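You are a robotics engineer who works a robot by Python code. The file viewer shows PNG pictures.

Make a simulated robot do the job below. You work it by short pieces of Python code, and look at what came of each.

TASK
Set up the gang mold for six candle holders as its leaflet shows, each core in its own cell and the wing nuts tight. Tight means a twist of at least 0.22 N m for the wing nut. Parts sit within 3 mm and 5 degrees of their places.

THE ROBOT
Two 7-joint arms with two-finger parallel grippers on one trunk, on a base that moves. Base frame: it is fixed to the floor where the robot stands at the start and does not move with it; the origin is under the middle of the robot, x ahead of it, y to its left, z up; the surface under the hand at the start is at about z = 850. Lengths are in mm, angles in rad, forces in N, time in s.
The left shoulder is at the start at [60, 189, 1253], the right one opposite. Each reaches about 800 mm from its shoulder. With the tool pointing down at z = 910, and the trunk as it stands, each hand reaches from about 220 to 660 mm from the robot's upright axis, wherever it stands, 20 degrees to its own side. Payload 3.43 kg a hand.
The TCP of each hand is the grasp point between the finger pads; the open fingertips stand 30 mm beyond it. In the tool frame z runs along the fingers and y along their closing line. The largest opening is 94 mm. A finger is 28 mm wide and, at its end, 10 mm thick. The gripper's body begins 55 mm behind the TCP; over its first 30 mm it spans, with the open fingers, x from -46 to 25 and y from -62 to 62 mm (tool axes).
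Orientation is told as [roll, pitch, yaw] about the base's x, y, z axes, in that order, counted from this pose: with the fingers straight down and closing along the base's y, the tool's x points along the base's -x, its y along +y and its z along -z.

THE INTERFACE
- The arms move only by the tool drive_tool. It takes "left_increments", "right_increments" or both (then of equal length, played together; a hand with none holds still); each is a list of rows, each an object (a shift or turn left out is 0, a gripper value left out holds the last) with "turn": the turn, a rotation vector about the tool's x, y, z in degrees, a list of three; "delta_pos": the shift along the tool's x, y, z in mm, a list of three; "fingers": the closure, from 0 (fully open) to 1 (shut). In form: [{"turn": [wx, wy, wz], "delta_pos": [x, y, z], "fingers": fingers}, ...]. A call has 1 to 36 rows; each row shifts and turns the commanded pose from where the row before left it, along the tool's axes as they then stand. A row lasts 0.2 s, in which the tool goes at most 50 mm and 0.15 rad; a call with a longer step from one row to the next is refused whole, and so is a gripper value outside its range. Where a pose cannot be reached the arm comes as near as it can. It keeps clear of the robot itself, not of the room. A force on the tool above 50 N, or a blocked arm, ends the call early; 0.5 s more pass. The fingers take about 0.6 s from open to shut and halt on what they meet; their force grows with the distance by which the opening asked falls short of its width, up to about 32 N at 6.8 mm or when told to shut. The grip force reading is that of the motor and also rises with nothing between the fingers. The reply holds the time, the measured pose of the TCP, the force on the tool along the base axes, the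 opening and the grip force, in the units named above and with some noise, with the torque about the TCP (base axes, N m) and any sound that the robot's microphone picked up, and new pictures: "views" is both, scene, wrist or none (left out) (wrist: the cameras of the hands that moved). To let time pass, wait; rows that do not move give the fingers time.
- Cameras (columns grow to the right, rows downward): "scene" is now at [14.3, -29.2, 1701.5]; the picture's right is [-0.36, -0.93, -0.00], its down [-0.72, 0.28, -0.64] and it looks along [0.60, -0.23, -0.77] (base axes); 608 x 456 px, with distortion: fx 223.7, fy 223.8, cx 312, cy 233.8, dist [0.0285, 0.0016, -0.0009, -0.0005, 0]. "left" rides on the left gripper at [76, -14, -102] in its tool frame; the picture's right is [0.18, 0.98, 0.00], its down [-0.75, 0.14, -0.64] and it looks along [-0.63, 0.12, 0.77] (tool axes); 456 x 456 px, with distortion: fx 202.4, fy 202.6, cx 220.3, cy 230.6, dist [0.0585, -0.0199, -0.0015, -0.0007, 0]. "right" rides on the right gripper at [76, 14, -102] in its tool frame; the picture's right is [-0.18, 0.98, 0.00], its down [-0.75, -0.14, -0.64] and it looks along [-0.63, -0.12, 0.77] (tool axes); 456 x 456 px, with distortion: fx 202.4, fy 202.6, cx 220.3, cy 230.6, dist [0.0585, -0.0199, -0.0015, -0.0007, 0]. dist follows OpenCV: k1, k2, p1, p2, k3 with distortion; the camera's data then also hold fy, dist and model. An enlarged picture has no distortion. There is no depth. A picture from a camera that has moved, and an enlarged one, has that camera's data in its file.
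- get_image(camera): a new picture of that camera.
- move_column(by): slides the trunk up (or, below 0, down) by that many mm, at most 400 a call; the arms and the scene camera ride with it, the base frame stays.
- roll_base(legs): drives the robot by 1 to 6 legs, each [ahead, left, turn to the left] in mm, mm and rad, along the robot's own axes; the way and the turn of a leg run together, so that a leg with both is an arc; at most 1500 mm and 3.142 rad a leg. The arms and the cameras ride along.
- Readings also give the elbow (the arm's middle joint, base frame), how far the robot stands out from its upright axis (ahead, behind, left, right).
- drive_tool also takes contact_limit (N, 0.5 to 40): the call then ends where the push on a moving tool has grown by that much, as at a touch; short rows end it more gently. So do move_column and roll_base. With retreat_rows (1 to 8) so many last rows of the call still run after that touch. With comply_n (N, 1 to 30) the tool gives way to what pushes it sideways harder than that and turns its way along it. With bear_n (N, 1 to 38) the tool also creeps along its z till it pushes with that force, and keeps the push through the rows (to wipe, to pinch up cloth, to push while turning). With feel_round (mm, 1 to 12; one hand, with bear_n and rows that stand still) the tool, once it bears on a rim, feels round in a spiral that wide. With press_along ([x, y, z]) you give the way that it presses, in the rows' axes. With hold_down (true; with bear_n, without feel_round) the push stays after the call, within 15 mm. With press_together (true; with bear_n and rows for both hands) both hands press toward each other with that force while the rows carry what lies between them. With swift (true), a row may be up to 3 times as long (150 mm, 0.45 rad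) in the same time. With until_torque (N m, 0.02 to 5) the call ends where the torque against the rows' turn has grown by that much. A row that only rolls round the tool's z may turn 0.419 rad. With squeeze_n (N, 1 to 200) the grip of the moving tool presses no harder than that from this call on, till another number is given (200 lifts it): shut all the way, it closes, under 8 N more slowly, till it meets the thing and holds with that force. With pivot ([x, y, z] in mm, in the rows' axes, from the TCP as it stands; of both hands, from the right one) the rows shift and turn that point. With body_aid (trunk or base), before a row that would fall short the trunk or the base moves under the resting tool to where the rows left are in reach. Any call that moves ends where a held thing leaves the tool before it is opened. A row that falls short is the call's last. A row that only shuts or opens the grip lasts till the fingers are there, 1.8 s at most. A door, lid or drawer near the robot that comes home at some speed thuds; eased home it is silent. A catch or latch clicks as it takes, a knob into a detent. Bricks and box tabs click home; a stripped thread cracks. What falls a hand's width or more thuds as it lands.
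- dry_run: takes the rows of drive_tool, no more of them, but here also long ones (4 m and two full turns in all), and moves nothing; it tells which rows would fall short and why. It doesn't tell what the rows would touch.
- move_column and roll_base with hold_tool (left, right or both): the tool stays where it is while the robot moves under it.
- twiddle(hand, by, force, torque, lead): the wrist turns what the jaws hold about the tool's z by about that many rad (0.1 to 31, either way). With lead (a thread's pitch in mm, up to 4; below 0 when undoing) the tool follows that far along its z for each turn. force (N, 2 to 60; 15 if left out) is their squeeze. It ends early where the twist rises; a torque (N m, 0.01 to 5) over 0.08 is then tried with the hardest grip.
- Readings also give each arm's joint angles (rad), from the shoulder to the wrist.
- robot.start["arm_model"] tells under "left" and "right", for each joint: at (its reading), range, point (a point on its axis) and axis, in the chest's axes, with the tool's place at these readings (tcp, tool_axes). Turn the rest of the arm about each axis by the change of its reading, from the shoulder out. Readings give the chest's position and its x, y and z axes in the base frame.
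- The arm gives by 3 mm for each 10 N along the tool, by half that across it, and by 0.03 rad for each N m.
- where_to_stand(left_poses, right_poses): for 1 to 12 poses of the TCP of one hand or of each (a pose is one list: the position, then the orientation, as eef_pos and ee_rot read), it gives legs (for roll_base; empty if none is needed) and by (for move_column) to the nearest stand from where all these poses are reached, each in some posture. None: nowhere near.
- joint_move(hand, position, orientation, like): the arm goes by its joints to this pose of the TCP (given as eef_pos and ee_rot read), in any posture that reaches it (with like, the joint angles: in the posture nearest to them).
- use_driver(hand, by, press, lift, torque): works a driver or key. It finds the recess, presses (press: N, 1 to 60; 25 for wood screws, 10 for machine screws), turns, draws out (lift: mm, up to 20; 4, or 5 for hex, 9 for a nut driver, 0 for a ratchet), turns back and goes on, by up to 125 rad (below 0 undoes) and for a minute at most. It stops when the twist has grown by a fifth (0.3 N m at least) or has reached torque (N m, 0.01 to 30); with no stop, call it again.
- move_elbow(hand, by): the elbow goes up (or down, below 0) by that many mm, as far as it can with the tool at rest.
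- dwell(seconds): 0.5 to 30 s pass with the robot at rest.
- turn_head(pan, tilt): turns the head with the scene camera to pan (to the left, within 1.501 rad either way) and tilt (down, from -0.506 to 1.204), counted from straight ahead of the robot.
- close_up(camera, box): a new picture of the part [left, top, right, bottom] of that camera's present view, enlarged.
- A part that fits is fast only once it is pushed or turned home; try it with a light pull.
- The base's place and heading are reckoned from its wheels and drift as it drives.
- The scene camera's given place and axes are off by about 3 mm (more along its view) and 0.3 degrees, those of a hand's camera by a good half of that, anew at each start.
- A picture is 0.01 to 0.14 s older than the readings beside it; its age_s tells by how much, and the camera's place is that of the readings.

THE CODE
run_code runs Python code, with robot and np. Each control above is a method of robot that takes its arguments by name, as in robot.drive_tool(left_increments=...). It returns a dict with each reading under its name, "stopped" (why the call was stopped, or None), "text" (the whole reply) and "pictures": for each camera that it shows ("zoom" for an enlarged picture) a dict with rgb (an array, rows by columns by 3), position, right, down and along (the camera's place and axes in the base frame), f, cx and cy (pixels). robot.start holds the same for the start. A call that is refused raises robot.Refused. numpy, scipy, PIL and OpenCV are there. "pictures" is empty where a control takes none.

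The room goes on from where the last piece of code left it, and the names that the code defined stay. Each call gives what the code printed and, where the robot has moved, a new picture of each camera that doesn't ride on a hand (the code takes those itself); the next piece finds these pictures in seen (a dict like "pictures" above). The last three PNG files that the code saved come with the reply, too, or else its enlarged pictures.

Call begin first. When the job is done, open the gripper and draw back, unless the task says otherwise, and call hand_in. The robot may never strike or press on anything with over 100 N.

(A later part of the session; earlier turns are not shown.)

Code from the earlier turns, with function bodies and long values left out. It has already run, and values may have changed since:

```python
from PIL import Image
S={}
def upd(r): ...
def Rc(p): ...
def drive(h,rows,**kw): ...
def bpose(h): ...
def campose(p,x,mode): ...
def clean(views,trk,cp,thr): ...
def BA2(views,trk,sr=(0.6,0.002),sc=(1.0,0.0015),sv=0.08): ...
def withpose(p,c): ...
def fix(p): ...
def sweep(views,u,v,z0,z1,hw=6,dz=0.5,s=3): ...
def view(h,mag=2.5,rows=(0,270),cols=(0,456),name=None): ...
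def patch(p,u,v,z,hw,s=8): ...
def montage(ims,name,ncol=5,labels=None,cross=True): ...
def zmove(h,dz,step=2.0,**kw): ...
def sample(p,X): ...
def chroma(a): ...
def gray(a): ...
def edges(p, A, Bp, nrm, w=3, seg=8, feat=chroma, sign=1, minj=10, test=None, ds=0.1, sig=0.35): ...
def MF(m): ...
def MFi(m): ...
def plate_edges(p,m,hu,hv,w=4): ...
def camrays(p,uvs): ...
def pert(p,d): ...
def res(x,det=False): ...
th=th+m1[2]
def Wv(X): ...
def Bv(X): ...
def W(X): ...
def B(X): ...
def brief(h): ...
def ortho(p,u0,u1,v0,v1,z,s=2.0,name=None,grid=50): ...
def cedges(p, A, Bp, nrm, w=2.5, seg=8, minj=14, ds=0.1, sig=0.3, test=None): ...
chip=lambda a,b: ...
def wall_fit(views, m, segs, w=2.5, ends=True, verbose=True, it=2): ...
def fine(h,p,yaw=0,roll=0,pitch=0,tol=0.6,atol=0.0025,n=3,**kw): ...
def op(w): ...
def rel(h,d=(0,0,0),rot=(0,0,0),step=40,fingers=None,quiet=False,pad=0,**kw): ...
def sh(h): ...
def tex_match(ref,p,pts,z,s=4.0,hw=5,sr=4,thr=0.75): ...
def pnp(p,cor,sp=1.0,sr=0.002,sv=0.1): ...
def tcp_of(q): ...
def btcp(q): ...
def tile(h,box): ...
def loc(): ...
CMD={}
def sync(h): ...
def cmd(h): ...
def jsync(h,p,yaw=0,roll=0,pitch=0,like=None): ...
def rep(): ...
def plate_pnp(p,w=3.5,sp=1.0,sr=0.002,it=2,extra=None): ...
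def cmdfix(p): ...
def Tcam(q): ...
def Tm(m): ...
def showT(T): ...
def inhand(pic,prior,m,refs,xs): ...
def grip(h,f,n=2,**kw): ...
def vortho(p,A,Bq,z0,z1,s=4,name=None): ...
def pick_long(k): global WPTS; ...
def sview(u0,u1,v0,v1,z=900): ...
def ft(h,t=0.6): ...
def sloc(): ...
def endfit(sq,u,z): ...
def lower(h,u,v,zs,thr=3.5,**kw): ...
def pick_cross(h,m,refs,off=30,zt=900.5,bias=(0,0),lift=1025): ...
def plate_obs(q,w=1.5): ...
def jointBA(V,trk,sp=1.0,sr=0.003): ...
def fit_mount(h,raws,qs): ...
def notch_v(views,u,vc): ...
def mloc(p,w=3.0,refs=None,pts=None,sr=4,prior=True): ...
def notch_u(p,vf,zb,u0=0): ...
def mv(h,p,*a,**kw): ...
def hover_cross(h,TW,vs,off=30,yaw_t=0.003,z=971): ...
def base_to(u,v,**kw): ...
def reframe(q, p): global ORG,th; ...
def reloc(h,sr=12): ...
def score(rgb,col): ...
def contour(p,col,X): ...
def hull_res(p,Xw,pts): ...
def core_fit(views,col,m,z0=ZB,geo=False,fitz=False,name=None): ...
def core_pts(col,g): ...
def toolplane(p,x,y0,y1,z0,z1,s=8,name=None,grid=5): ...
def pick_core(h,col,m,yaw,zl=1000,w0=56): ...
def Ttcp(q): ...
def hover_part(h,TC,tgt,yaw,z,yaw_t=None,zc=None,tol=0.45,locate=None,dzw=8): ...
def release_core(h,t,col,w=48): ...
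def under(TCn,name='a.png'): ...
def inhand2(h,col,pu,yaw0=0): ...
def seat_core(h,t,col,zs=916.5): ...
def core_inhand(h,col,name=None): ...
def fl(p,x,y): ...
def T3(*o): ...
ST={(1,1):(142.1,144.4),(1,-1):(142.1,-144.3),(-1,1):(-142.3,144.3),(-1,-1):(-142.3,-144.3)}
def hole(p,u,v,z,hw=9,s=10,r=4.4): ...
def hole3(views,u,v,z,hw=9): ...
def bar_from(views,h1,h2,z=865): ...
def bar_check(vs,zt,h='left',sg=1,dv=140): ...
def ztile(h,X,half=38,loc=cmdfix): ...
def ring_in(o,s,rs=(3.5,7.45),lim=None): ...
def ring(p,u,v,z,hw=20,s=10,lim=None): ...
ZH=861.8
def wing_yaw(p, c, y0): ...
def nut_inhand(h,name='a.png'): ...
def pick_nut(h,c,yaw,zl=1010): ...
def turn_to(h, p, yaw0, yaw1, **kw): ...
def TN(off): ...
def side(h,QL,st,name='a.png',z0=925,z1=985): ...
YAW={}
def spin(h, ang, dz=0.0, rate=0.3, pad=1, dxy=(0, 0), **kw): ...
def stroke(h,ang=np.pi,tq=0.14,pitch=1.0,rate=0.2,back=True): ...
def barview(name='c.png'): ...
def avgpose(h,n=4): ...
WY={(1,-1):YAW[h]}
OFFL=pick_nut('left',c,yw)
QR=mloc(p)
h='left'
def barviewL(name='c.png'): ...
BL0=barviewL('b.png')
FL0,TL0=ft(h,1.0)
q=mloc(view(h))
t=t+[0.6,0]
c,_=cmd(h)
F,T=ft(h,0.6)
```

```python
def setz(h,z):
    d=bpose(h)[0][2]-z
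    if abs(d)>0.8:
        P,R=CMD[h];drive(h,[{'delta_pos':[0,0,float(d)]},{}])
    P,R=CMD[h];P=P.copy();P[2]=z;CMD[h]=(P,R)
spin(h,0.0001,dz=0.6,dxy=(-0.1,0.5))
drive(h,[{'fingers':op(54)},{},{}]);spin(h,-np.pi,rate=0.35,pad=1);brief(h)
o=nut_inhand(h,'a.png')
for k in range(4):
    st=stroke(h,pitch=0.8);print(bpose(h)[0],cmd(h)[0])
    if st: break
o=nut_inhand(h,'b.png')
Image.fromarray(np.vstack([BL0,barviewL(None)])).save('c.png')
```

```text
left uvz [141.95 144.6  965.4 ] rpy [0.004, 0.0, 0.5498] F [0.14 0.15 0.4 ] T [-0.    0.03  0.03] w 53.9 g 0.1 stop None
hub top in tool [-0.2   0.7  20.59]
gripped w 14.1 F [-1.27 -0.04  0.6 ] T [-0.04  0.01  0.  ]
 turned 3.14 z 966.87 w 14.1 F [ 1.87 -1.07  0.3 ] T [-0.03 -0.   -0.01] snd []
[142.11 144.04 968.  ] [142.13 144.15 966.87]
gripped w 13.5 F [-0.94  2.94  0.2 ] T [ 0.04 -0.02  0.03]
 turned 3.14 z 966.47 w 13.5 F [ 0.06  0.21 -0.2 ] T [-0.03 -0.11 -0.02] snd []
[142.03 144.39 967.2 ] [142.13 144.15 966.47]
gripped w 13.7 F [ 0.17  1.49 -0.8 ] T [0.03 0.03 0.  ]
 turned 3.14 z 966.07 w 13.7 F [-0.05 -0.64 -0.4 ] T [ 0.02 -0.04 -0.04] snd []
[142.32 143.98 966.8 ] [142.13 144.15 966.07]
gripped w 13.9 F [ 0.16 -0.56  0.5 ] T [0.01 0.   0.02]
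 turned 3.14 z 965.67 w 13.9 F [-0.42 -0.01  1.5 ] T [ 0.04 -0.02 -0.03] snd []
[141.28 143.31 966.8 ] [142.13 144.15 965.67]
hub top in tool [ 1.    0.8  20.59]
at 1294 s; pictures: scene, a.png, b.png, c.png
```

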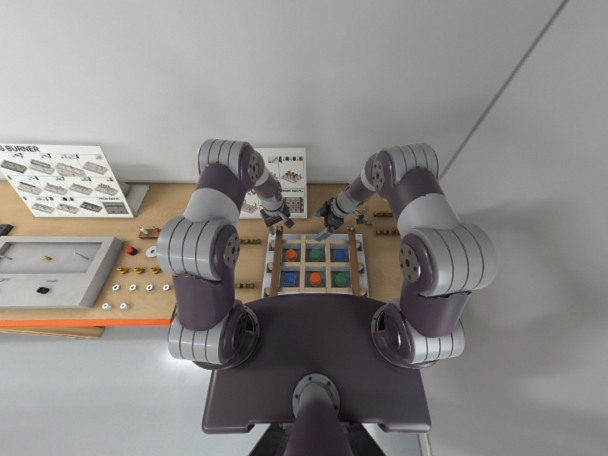

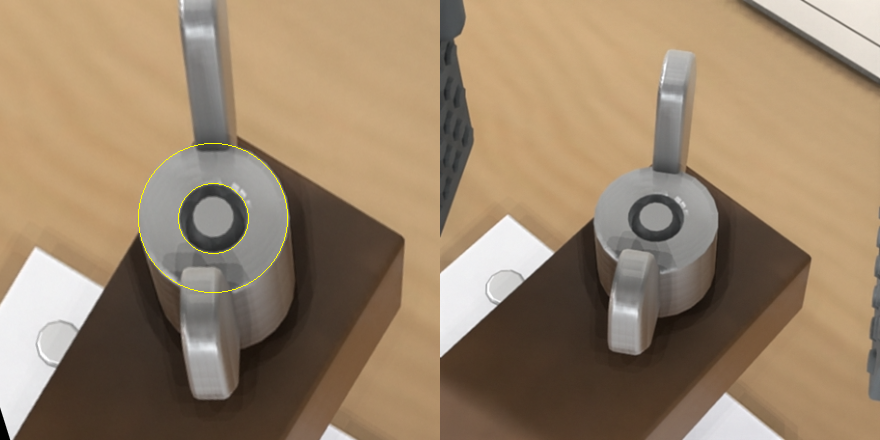

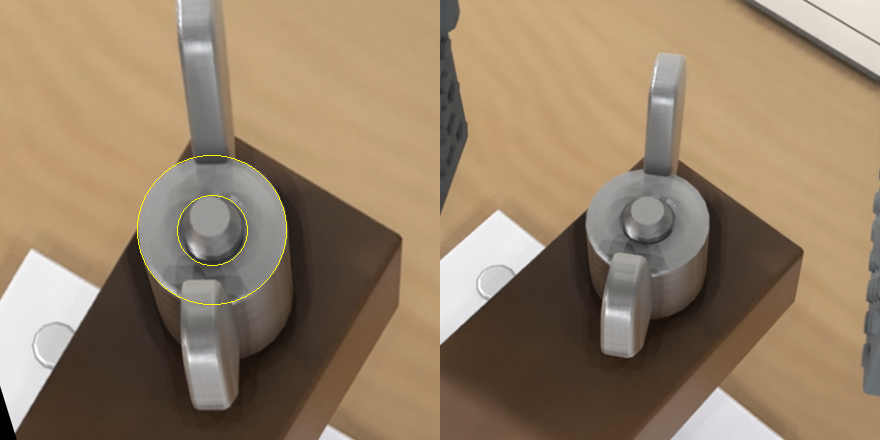

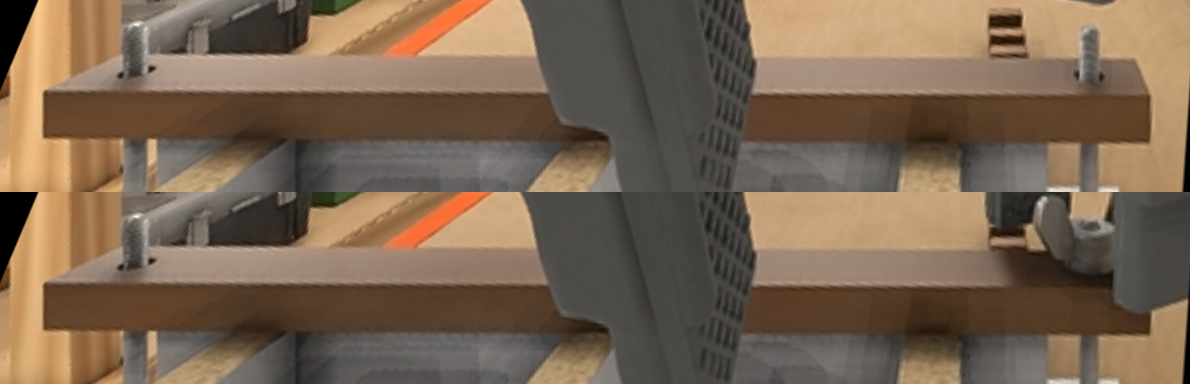

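```python
st=stroke(h,pitch=0.8);print(bpose(h)[0],cmd(h)[0])
o=nut_inhand(h,'b.png')
Image.fromarray(np.vstack([BL0,barviewL(None)])).save('c.png')
WY[(1,1)]=YAW[h];print(WY)
mv(h,[142,146,1040],step=15)
jsync(h,[142,146,1040],YAW[h]);mv(h,[60,230,1060],0.0);YAW[h]=0.0
side('right',QR,ST[1,1],'a.png',z0=915,z1=975)
```

```text
gripped w 13.9 F [-0.51  0.48 -0.7 ] T [0.04 0.01 0.02]
 turned 3.14 z 965.27 w 13.9 F [-0.64  0.05 -3.7 ] T [ 0.   -0.04 -0.03] snd []
[142.15 145.1  967.6 ] [142.13 144.15 965.27]
hub top in tool [ 2.1   0.8  20.59]
{(1, -1): 1.8796999999999997, (1, 1): 0.5414926535897928}
left uvz [ 142.98  145.7  1042.5 ] rpy [-0.002, 0.001, 0.5408] F [ 0.65 -0.47  0.4 ] T [-0.01 -0.   -0.02] w 53.9 g 0.0 stop None
left uvz [ 141.19  146.28 1039.3 ] rpy [0.0, 0.003, 0.5408] F [0.77 0.24 0.6 ] T [ 0.02  0.01 -0.01] w 53.9 g 0.0 stop None
[-0.122, 0.496, 0.548, 1.518, -0.002, 0.581, 0.649]
left uvz [  59.86  228.83 1059.7 ] rpy [-0.001, 0.0, -0.0012] F [0.48 0.37 0.3 ] T [-0.01  0.01 -0.01] w 53.9 g 0.0 stop None
at 1311 s; pictures: scene, b.png, c.png, a.png
```

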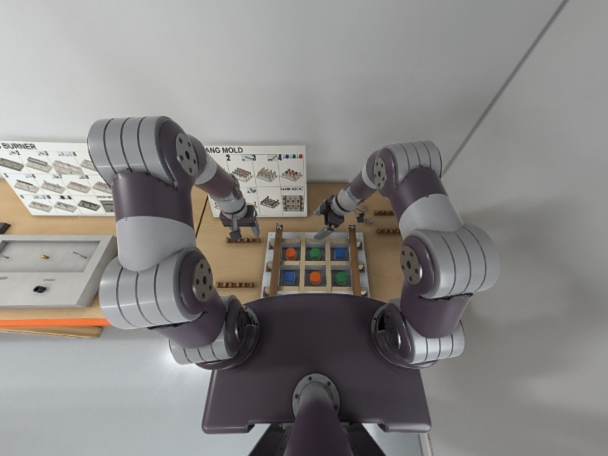

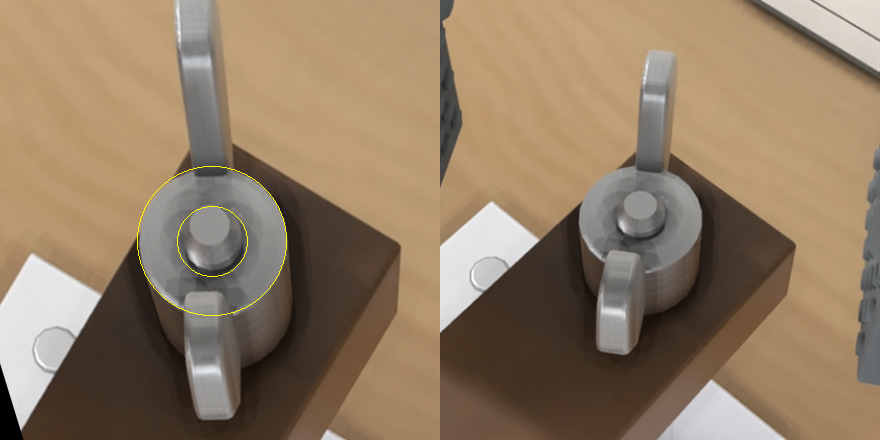

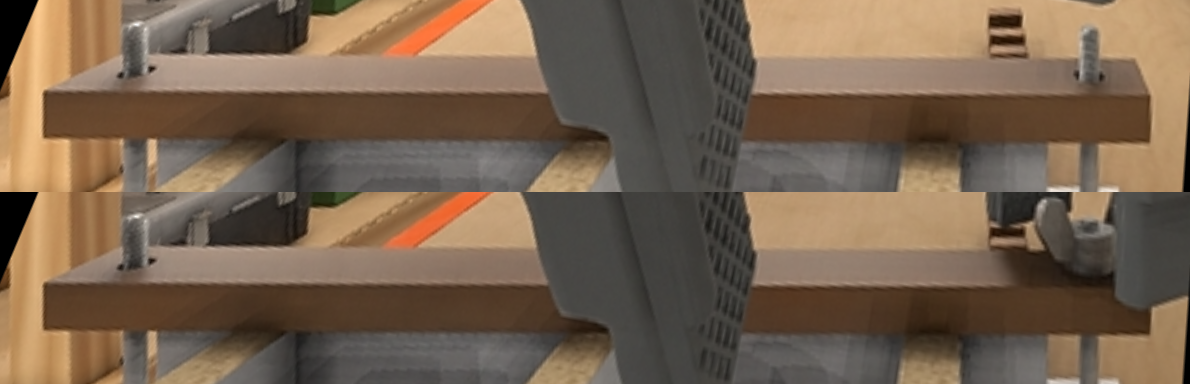

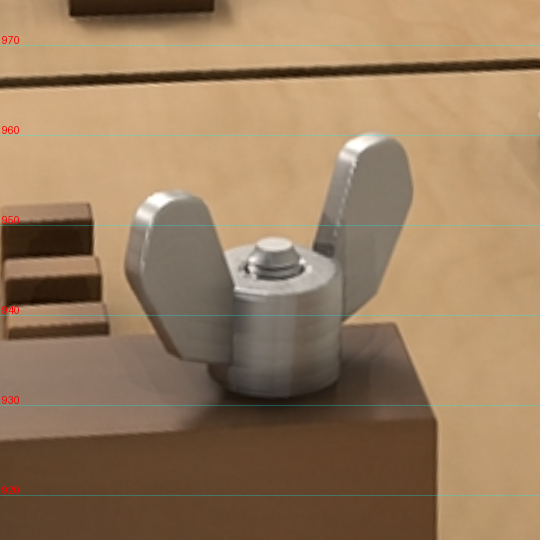

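```python
h='right'
mv(h,[110,-100,1060],np.pi/2);mv(h,[110,-160,1060],0.0)
jsync(h,[110,-160,1050],0.0)
mv(h,[205,-228,990],0.0,pad=1)
p=cmdfix(view(h,name='a.png'))
c2=ring(p,221,-235,ZH,lim=10);c3=ring(p,289,-223,ZH,lim=10)
y2=wing_yaw(p,c2,-0.9);y3=wing_yaw(p,c3,-0.1);print(c2,y2,c3,y3)
Image.fromarray(patch(p,250,-230,ZH,70,5)).save('b.png')
```

```text
right uvz [ 109.37  -99.57 1060.2 ] rpy [0.002, 0.0, 1.5688] F [-0.32  1.12  0.7 ] T [ 0.03 -0.01 -0.03] w 93.8 g 0.1 stop None
right uvz [ 109.91 -159.76 1060.2 ] rpy [0.0, 0.003, 0.0018] F [-0.04 -0.92  0.5 ] T [ 0.02 -0.03 -0.02] w 93.8 g 0.1 stop None
right uvz [ 109.6  -161.11 1049.9 ] rpy [0.0, 0.003, 0.0038] F [-0.79  0.33 -0.6 ] T [-0.01 -0.02 -0.03] w 93.8 g 0.1 stop None
[-0.061, 0.353, 0.592, 1.672, 0.0, 0.527, 0.073]
right uvz [ 204.15 -227.55  988.3 ] rpy [0.0, 0.003, 0.0038] F [0.13 0.29 0.2 ] T [0.01 0.   0.01] w 93.8 g 0.1 stop None
[ 221.  -235.1  861.8] -0.6099999999999994 [ 289.5 -222.   861.8] -0.08999999999999975
at 1319 s; pictures: scene, a.png, b.png
```

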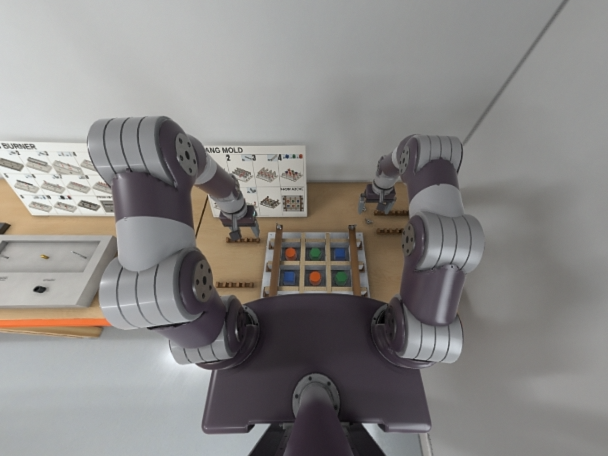

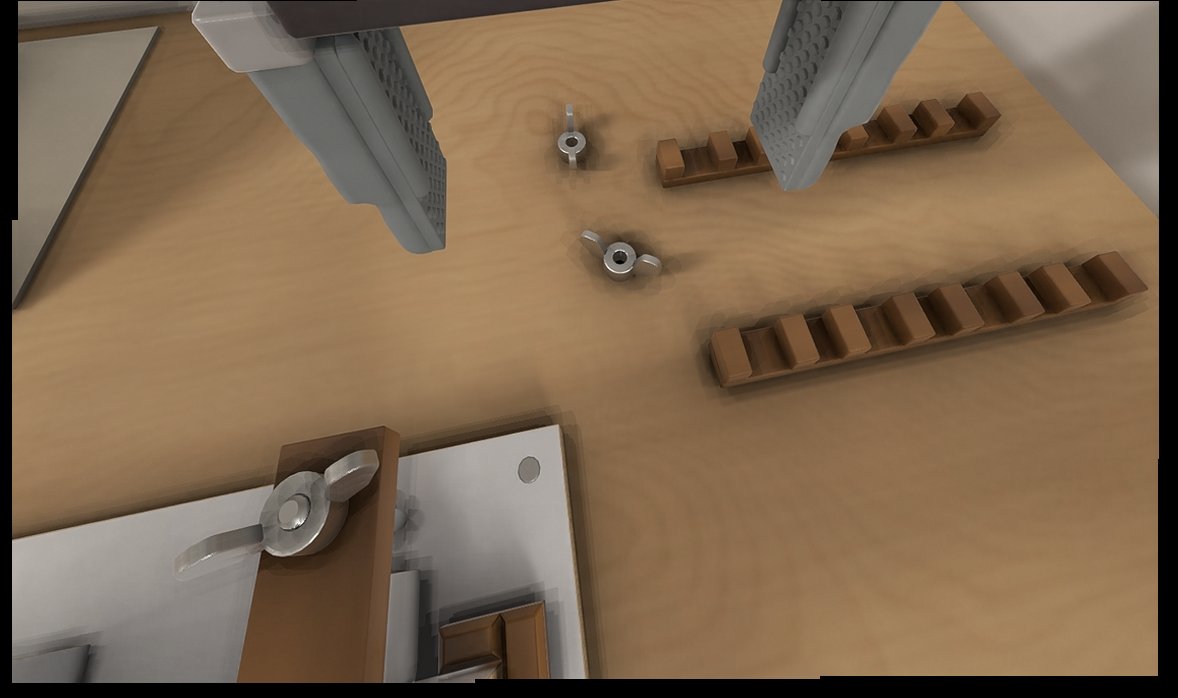

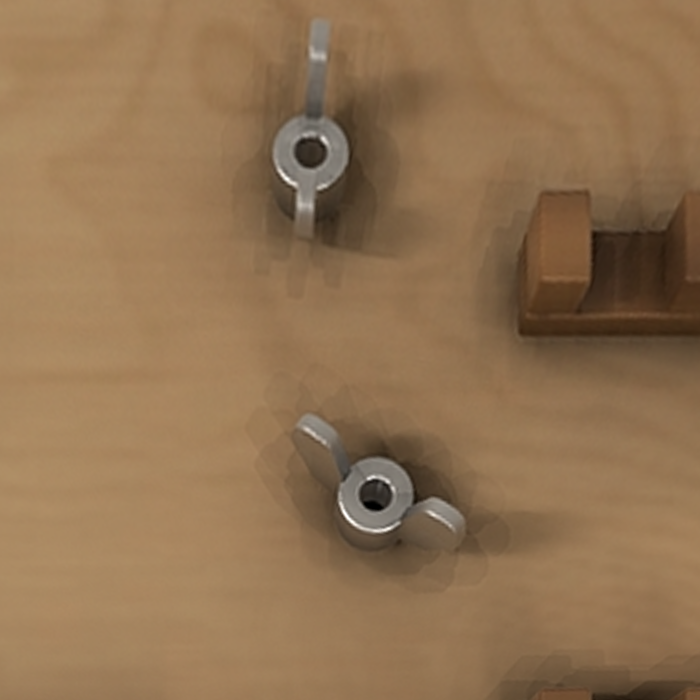

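```python
y2=wing_yaw(p,c2,0.99);print(y2)
mv(h,[c2[0],c2[1],995],y2,fingers=op(28))
OFF=pick_nut(h,c2,y2,zl=1020);print(OFF)
```

```text
0.9900000000000002
right uvz [ 221.01 -234.87  996.  ] rpy [0.002, -0.003, 0.9868] F [0.35 0.22 0.8 ] T [-0.    0.01  0.01] w 27.7 g 0.1 stop None
nut [ 222.4 -234.1  861.8] 0.99
right uvz [ 222.35 -234.61  883.7 ] rpy [0.004, -0.001, 0.9848] F [0.27 0.43 0.3 ] T [0.01 0.04 0.01] w 27.7 g 0.2 stop None
right uvz [ 222.34 -234.33  883.9 ] rpy [0.004, 0.0, 0.9938] F [-0.2 -0.5 -0.3] T [ 0.01  0.04 -0.03] w 17.8 g 0.0 stop None
right uvz [ 222.41 -234.4   883.8 ] rpy [0.004, 0.0, 0.9938] F [ 0.15 -0.14 -1.  ] T [-0.01 -0.01  0.04] w 14.0 g 32.6 stop None
right uvz [ 222.47 -234.04 1019.5 ] rpy [0.004, 0.0, 0.9938] F [ 0.63  0.09 -0.5 ] T [ 0.02 -0.01  0.  ] w 14.0 g 32.1 stop None
hub top in tool [ 0.1   0.1  21.25]
[ 0.1   0.1  21.25]
at 1330 s; pictures: scene, a.png
```

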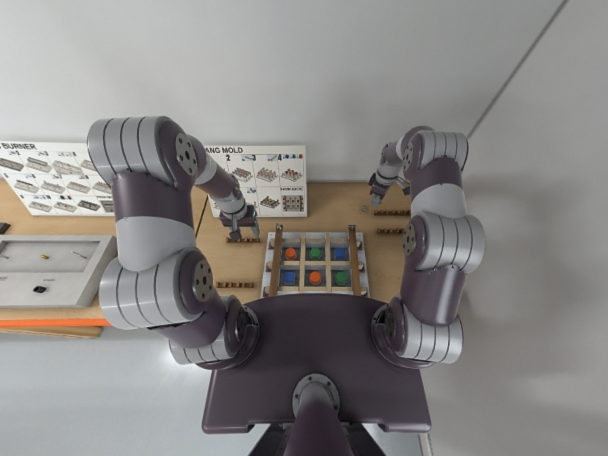

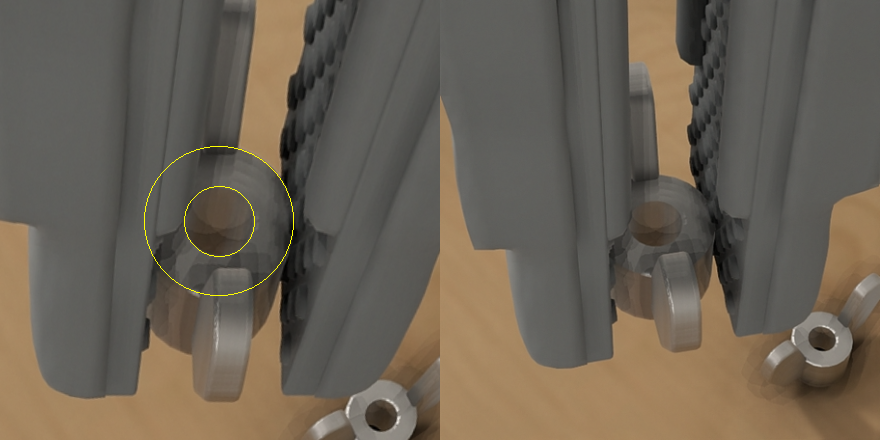

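```python
mv(h,[120,-180,1060],0.0)
print(B([0,0,0]),th,S['stands out'],S['chest position'],S['trunk travel left (down, up)'],S['head pan, tilt'])
hp=S['head pan, tilt']
ims=[]
for pan in (1.5,-1.5):
    r=upd(robot.turn_head(pan=pan,tilt=1.0));ims.append(r['pictures']['scene']['rgb'])
upd(robot.turn_head(pan=hp[0],tilt=hp[1]))
Image.fromarray(np.hstack(ims)).save('a.png')
```

```text
right uvz [ 121.8  -179.97 1061.5 ] rpy [0.001, 0.003, -0.0012] F [-0.43  0.27 -0.8 ] T [-0.03  0.04  0.02] w 14.0 g 31.7 stop None
[-449.05 -155.04    0.  ] -0.8168060068488717 [487.0, 264.0, 273.0, 258.0] [201.0, 11.6, 1258.3] [-829.0, 161.0] [0.0, 1.051]
at 1339 s; pictures: scene, a.png
```

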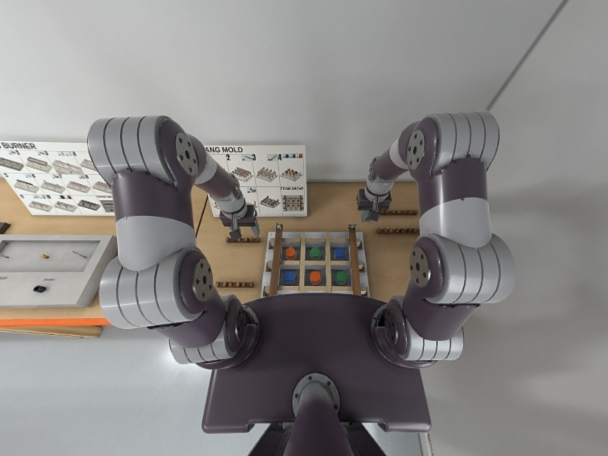

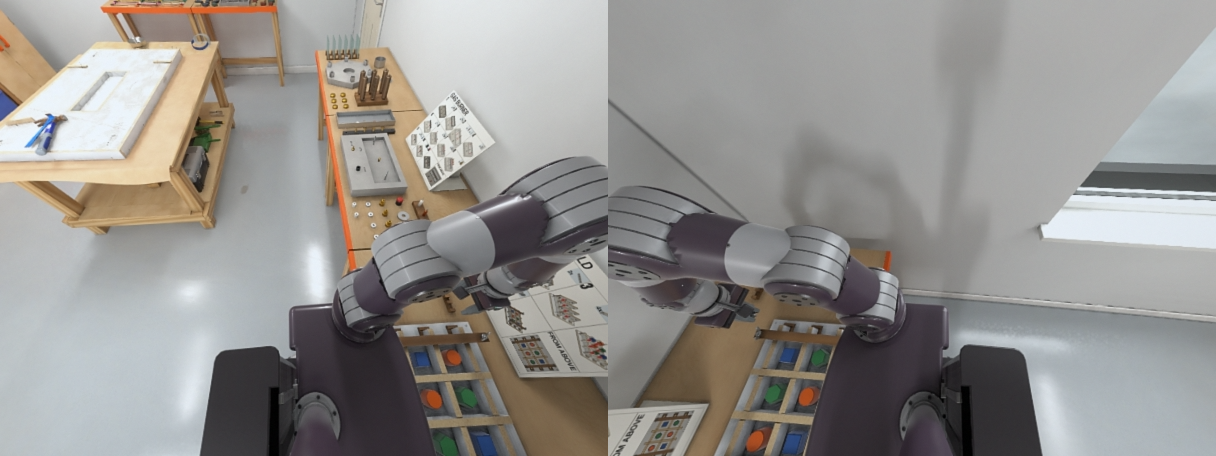

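```python
base_to(-590,0)
jsync('right',[-110,-130,1050]);p=reloc('right')
jsync('left',[-150,200,1060])
Image.fromarray(p['rgb'][::-1,::-1]).save('a.png')
```

```text
base [-591.8    -4.66    0.  ] 0.0068 None
right uvz [-108.71 -129.91 1050.9 ] rpy [0.0, 0.002, -0.0022] F [ 0.2  0.5 -0.9] T [ 0.01  0.01 -0.02] w 14.0 g 32.3 stop None
[-0.127, 0.513, 0.511, 1.463, 0.0, 0.656, 0.14]
(90, 41, 0.037)
reframed by [-3.15 -1.35  0.  ] -3.2 dz 1.23
left uvz [-149.83  199.47 1060.  ] rpy [0.0, 0.002, 0.001] F [ 0.08 -0.21 -0.3 ] T [0.01 0.   0.02] w 53.9 g 0.0 stop None
[0.016, 0.353, 0.578, 1.634, 0.0, 0.578, -0.028]
at 1344 s; pictures: scene, a.png
```

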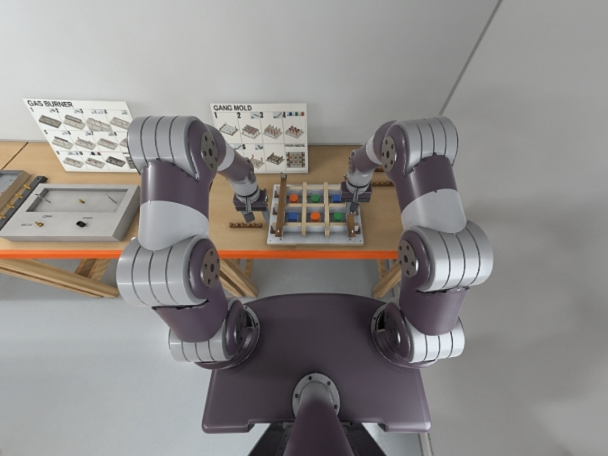

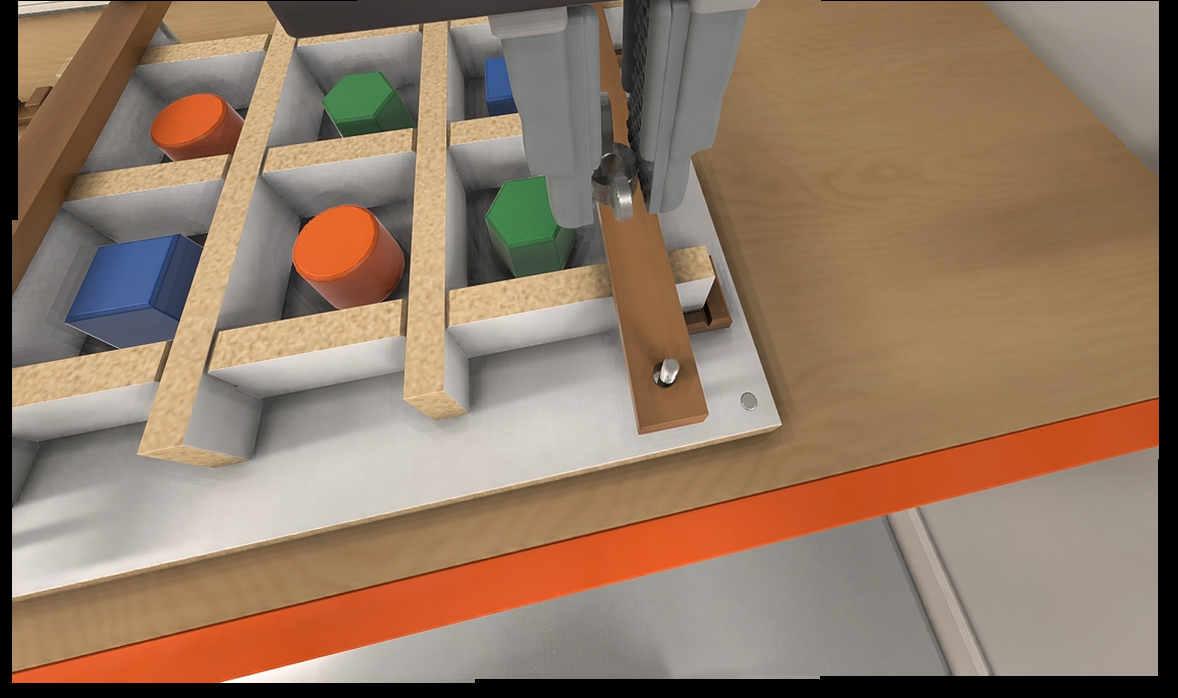

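```python
grip('left',0.0,3)
mv('left',[-110,110,1050],-np.pi/2)
mv('left',[-110,20,1010],-np.pi/2,roll=-0.55,pad=1)
p=view('left',rows=(0,456),name='b.png');QL=mloc(p);print(QL['fit'],btcp(QL))
def barviewR(name='c.png'):
    p=tile('left',[200,80,456,336]);p=withpose(p,(QL['position'],Rc(QL)))
    return vortho(p,np.array([170,-132.]),np.array([-170,-132.]),905,960,3.5,name)
BR0=barviewR('c.png')
jsync(h,[-142,-144,1040],0.0)
turn_to(h,[-142,-144,1030],0.0,2.6);YAW[h]=2.6;print(S['right_joint angles'])
t,Tw,q=hover_part(h,TN(OFF),ST[-1,-1],2.6,992,tol=0.35);print(t)
side('left',QL,ST[-1,-1],'a.png')
```

```text
left uvz [-148.56  201.57 1061.8 ] rpy [-0.002, 0.002, 0.001] F [ 0.14  0.   -1.3 ] T [-0.01 -0.01  0.03] w 93.9 g 0.1 stop None
left uvz [-109.45  109.95 1050.  ] rpy [-0.002, 0.002, -1.569] F [ 0.2   0.22 -0.6 ] T [ 0.04 -0.02 -0.02] w 93.9 g 0.1 stop None
left uvz [-108.7   20.9 1009.7] rpy [0.003, -0.546, -1.573] F [-0.8   0.61  0.  ] T [-0.03 -0.02  0.02] w 93.9 g 0.0 stop None
(59, 26, 0.06) (array([-109.33,   20.52, 1010.73]), array([ 0.  , -0.55, -1.58]))
right uvz [-141.41 -144.31 1039.5 ] rpy [0.0, 0.002, 0.001] F [-0.02  0.71 -0.9 ] T [ 0.01  0.   -0.01] w 14.0 g 31.9 stop None
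[-0.103, 0.414, 0.586, 1.602, 0.0, 0.541, 0.115]
[-0.101, 0.435, 0.6, 1.593, 0.007, 0.513, -2.494]
(40, 36, 0.033) [-142.54 -143.98  959.37] [  -4.26    3.02 2603.47]
[-142.16 -144.39]
at 1360 s; pictures: scene, b.png, c.png, a.png
```

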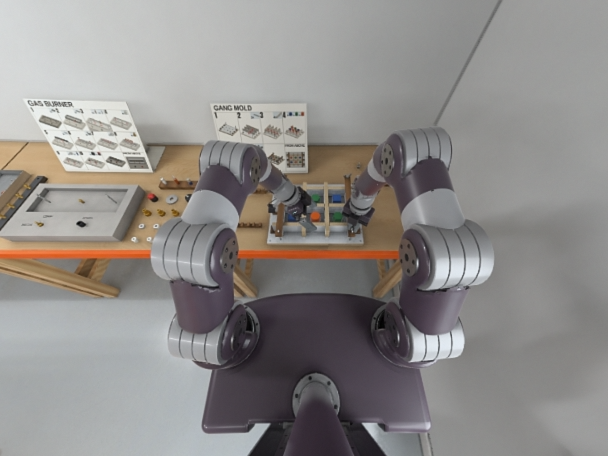

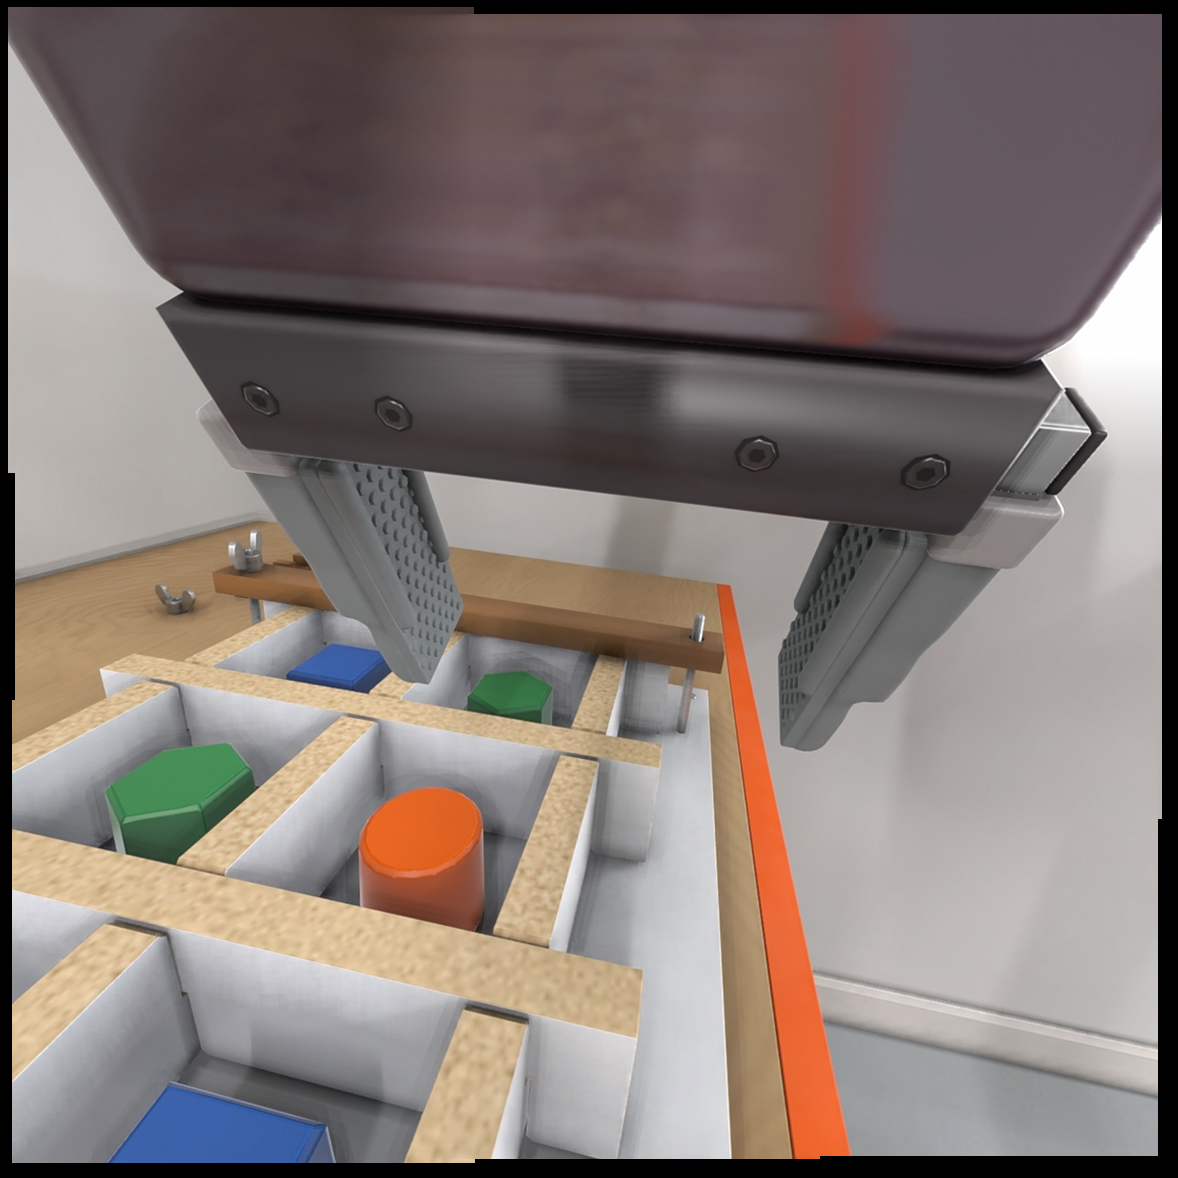

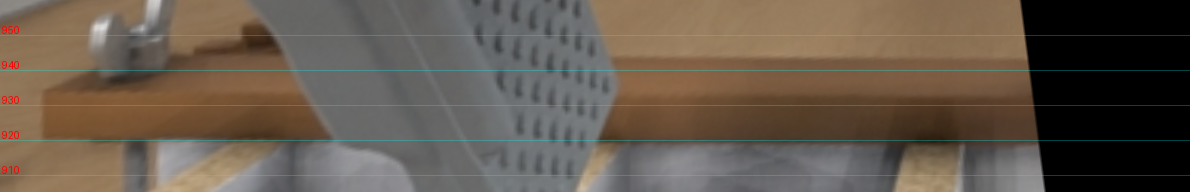

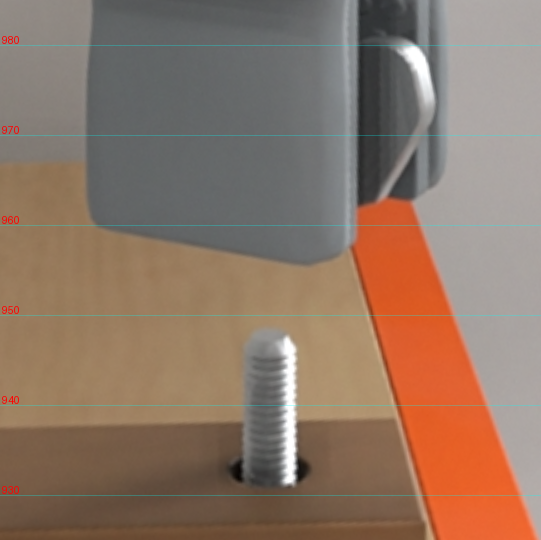

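```python
def barviewR(name='c.png'):
    p=tile('left',[150,80,406,336]);p=withpose(p,(QL['position'],Rc(QL)))
    return vortho(p,np.array([170,-132.]),np.array([-170,-132.]),905,960,3.5,name)
def seat_nut(h,t,F0,T0,zs=(982,980,978.5,977,975,973,971.5,970.3,969.3,968.5,967.7,967)):
    t=np.array(t,float)
    for z in zs:
        mv(h,[*t,z],step=1,quiet=True,pad=1);F,T=ft(h,0.6);F=F-F0;print(z,bpose(h)[0],F,T-T0)
        if F[2]>3 or np.linalg.norm(F)>7: break
        if np.linalg.norm(F[:2])>2: t=t+F[:2]*0.13
    return t
F0,T0=ft(h,1.0)
mv(h,[*t,984],step=3,quiet=True,pad=1)
q=mloc(view(h));print(showT(Ttcp(q)@TN(OFF)))
t=seat_nut(h,t,F0,T0)
side('left',QL,ST[-1,-1],'a.png')
```

```text
(array([-142.58, -144.36,  951.34]), array([  -4.01,    3.05, 2603.39]))
982 [-141.9 -144.4  980.9] [ 1.09  1.31 -0.2 ] [0.01 0.05 0.01]
980 [-142.33 -144.13  979.1 ] [ 0.33  0.65 -0.5 ] [0.01 0.02 0.04]
978.5 [-141.9 -144.4  977.7] [-0.85  0.11 -0.1 ] [-0.01 -0.01 -0.02]
977 [-142.8  -144.92  976.1 ] [ 0.25  1.   -0.1 ] [0.01 0.01 0.  ]
975 [-143.02 -144.58  973.8 ] [ 0.05  0.64 -0.8 ] [0.01 0.   0.04]
973 [-143.33 -143.88  972.7 ] [0.14 0.   0.  ] [ 0.01 -0.01  0.02]
971.5 [-143.17 -144.44  970.  ] [-2.74  1.6   0.3 ] [ 0.03  0.08 -0.01]
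970.3 [-141.98 -144.19  969.9 ] [-2.27  0.2   0.  ] [0.01 0.06 0.  ]
969.3 [-141.91 -144.11  969.9 ] [-3.37  1.37  3.6 ] [0.02 0.1  0.01]
at 1375 s; pictures: scene, a.png
```

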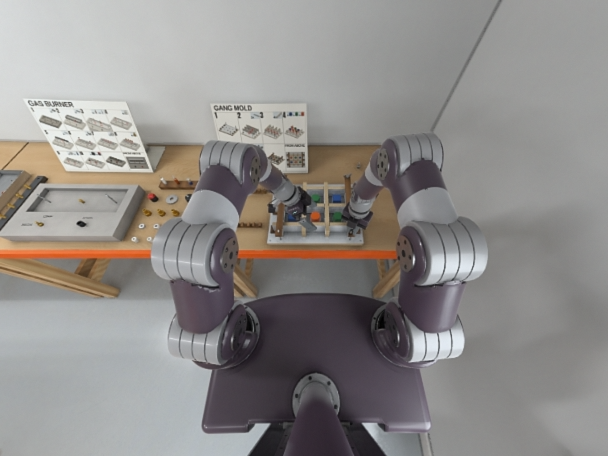

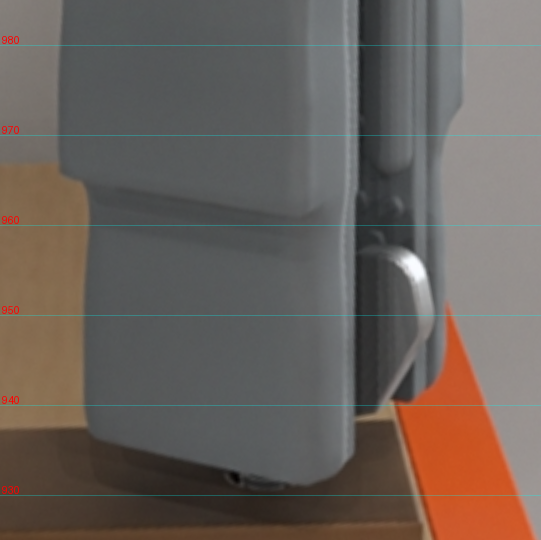

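```python
def start_thread(h,F0,T0):
    for k in range(4):
        r=spin(h,1.3,dz=1.3/6.283,rate=0.2,until_torque=0.15);F,T=ft(h,0.6);print(round(YAW[h],2),bpose(h)[0],cmd(h)[0],S[h+'_width'],F-F0,T-T0)
        if r['stopped']: break
    c,_=cmd(h)
    mv(h,c+[0,0,3.2],step=1,quiet=True,pad=1);F,T=ft(h,0.6);print('pull',bpose(h)[0],F-F0,T-T0);fz=(F-F0)[2]
    mv(h,c+[0,0,0.5],step=1,quiet=True,pad=1);F,T=ft(h,0.6);print('back',bpose(h)[0],F-F0,T-T0)
    return fz
mv(h,[*t,968.8],step=1,quiet=True)
fz=start_thread(h,F0,T0)
side('left',QL,ST[-1,-1],'a.png');print(S['right_joint angles'])
```

```text
1.3 [-142.5  -143.43  967.7 ] [-142.82 -144.15  968.59] 14.0 [0.55 0.58 3.6 ] [0.03 0.04 0.05]
0.0 [-142.81 -144.5   968.2 ] [-142.82 -144.15  968.39] 14.0 [1.19 0.25 3.6 ] [0.02 0.1  0.07]
-1.3 [-143.01 -144.86  968.  ] [-142.82 -144.15  968.18] 14.0 [ 0.8 -2.8  2.5] [-0.04 -0.01  0.07]
-2.6 [-142.36 -145.47  969.1 ] [-142.82 -144.15  967.97] 14.0 [0.45 1.36 2.4 ] [ 0.01 -0.02  0.03]
pull [-142.36 -145.47  969.1 ] [-0.09 -1.42 -6.3 ] [-0.03 -0.02 -0.01]
back [-142.36 -145.47  969.1 ] [-0.92 -0.1   2.6 ] [-0.    0.04 -0.01]
[-0.103, 0.579, 0.654, 1.511, -0.005, 0.398, 2.723]
at 1389 s; pictures: scene, a.png
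```

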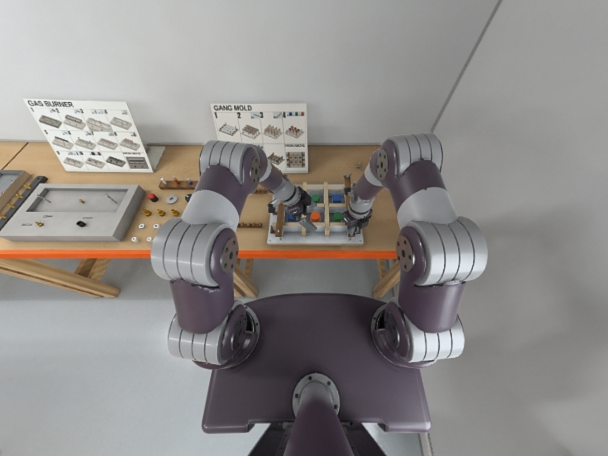

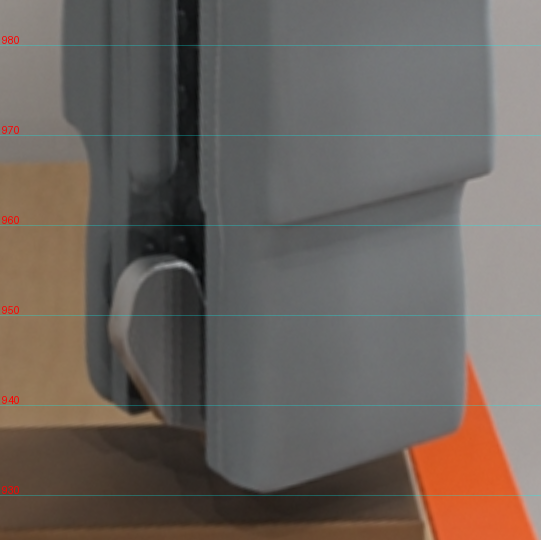

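```python
drive(h,[{'fingers':op(54)},{},{}]);spin(h,-np.pi,rate=0.35,pad=1);brief(h)
o=nut_inhand(h,'a.png')
for k in range(5):
    setz(h,max(965.8,967.4-0.5*k))
    st=stroke(h,pitch=0.8);print(bpose(h)[0],cmd(h)[0])
    if st: break
o=nut_inhand(h,'b.png')
barviewR('c.png')
```

```text
right uvz [-142.75 -144.28  967.7 ] rpy [-0.001, 0.002, 0.547] F [ 0.14  0.15 -0.6 ] T [ 0.02 -0.03 -0.02] w 54.0 g 0.0 stop None
hub top in tool [-1.4   0.3  21.25]
gripped w 13.8 F [ 0.14  0.   -0.1 ] T [ 0.02 -0.02 -0.03]
 turned 3.14 z 967.0 w 13.8 F [0.  0.  0.2] T [-0.03 -0.02 -0.03] snd []
[-141.4  -144.59  969.4 ] [-142.82 -144.15  967.  ]
gripped w 13.7 F [0.17 1.35 0.1 ] T [-0.05  0.02  0.01]
 turned 3.14 z 966.5 w 13.7 F [0.26 0.72 0.3 ] T [-0.03 -0.03 -0.02] snd []
[-142.41 -143.92  965.1 ] [-142.82 -144.15  966.5 ]
gripped w 13.7 F [-0.4  -0.58  0.9 ] T [-0.04  0.05  0.02]
 turned 3.14 z 966.0 w 13.7 F [-0.08  0.35 -1.5 ] T [ 0.01 -0.01 -0.05] snd []
[-143.68 -143.96  966.2 ] [-142.82 -144.15  966.  ]
gripped w 13.8 F [-0.5   0.19 -0.8 ] T [0.02 0.04 0.01]
 turned 3.14 z 965.5 w 13.8 F [-1.23  0.88 -0.1 ] T [-0.02 -0.01 -0.05] snd []
[-141.69 -144.32  967.2 ] [-142.82 -144.15  965.5 ]
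gripped w 13.8 F [ 0.15 -0.14  0.3 ] T [0.03 0.03 0.04]
 turned 3.14 z 965.4 w 13.8 F [-0.94  0.46 -0.5 ] T [-0.03 -0.05 -0.05] snd []
[-142.82 -144.22  965.6 ] [-142.82 -144.15  965.4 ]
hub top in tool [-1.    0.   21.25]
at 1448 s; pictures: scene, a.png, b.png, c.png
```

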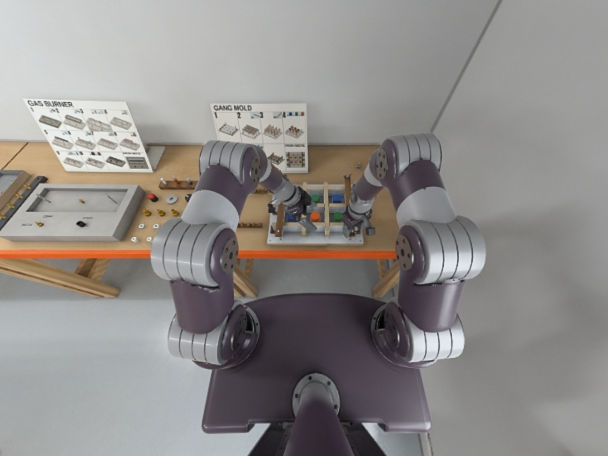

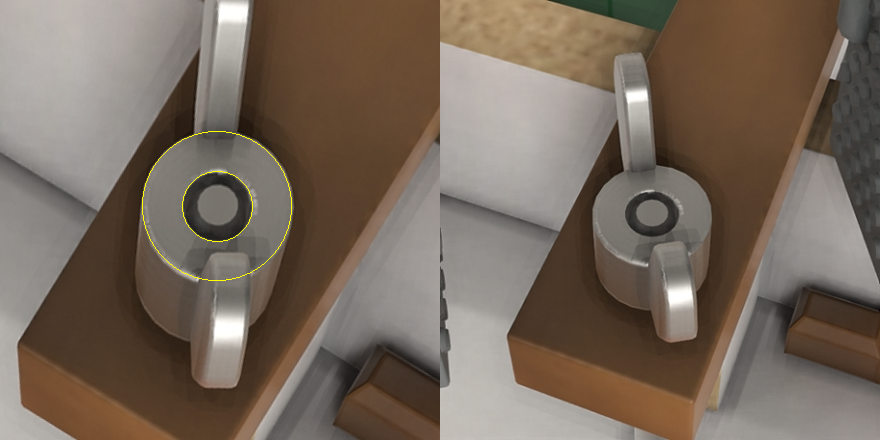

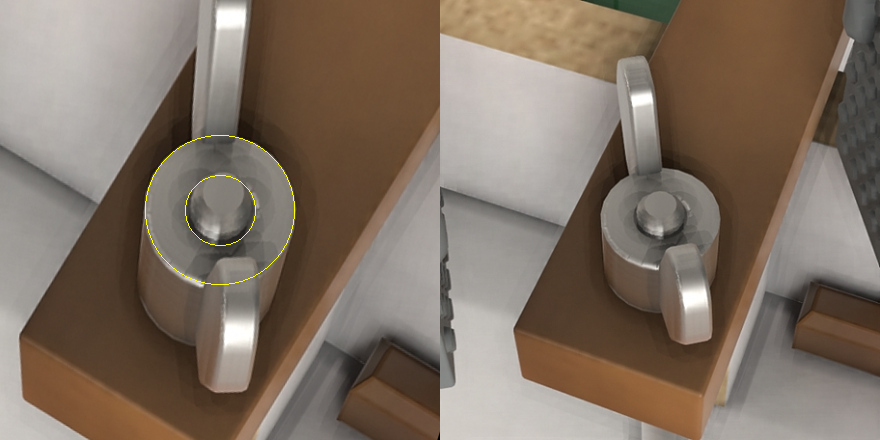

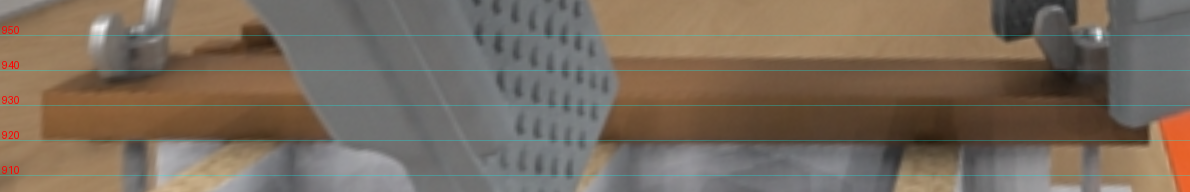

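```python
def ftm(h,n=4):
    a=[ft(h,0.5) for i in range(n)];return np.mean([x[0] for x in a],0),np.mean([x[1] for x in a],0)
def creep(h,total,step,Tstop,base,n=2):
    Fa,Ta=base;done=0
    while done<total-1e-6:
        s=min(step,total-done);r=spin(h,s,dz=0,rate=0.12,pad=1);done+=s
        F,T=ftm(h,n);print('  %.2f yaw %.3f meas %.3f z %.1f w %.1f'%(done,YAW[h],bpose(h)[1][2],bpose(h)[0][2],S[h+'_width']),F-Fa,np.round(T-Ta,3),[x for x in r['text'].split('\n') if 'sound' in x.lower() or 'heard' in x.lower()])
        if r['stopped'] or (T-Ta)[2]>Tstop or np.linalg.norm(F-Fa)>15: return True
    return False
base=ftm(h,6);print(base)
drive(h,[{'fingers':op(20)},{}]);drive(h,[{'fingers':1.0},{},{}])
st=creep(h,np.pi,0.35,0.09,base)
barviewR('c.png');o=nut_inhand(h,'b.png')
```

```text
(array([-0.1 ,  0.04,  0.07]), array([0.01, 0.  , 0.  ]))
  0.35 yaw 0.192 meas 0.194 z 965.6 w 13.4 [ 0.14  0.67 -0.17] [-0.01 -0.02 -0.02] []
  0.70 yaw -0.158 meas -0.157 z 965.6 w 13.4 [-0.02  0.2   0.13] [ 0.01 -0.01 -0.02] []
  1.05 yaw -0.508 meas -0.506 z 965.2 w 13.4 [0.3  0.25 0.43] [ 0.   -0.04 -0.03] []
  1.40 yaw -0.858 meas -0.855 z 965.2 w 13.4 [ 0.28  0.67 -0.07] [-0.01 -0.03 -0.04] []
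  1.75 yaw -1.208 meas -1.207 z 965.1 w 13.4 [-0.66  0.25 -0.12] [-0.   -0.04 -0.06] []
  2.10 yaw -1.558 meas -1.553 z 965.0 w 13.4 [-0.56  0.43  0.23] [-0.01 -0.04 -0.04] []
  2.45 yaw -1.908 meas -1.905 z 965.0 w 13.4 [-0.06  0.23  0.53] [-0.01 -0.03 -0.03] []
  2.80 yaw -2.258 meas -2.253 z 964.9 w 13.4 [ 0.11  0.49 -0.17] [ 0.   -0.03 -0.04] []
  3.14 yaw -2.600 meas -2.594 z 964.9 w 13.4 [-0.38  0.47  0.08] [ 0.01 -0.04 -0.02] []
hub top in tool [-1.5  -0.4  21.25]
at 1471 s; pictures: scene, c.png, b.png
```

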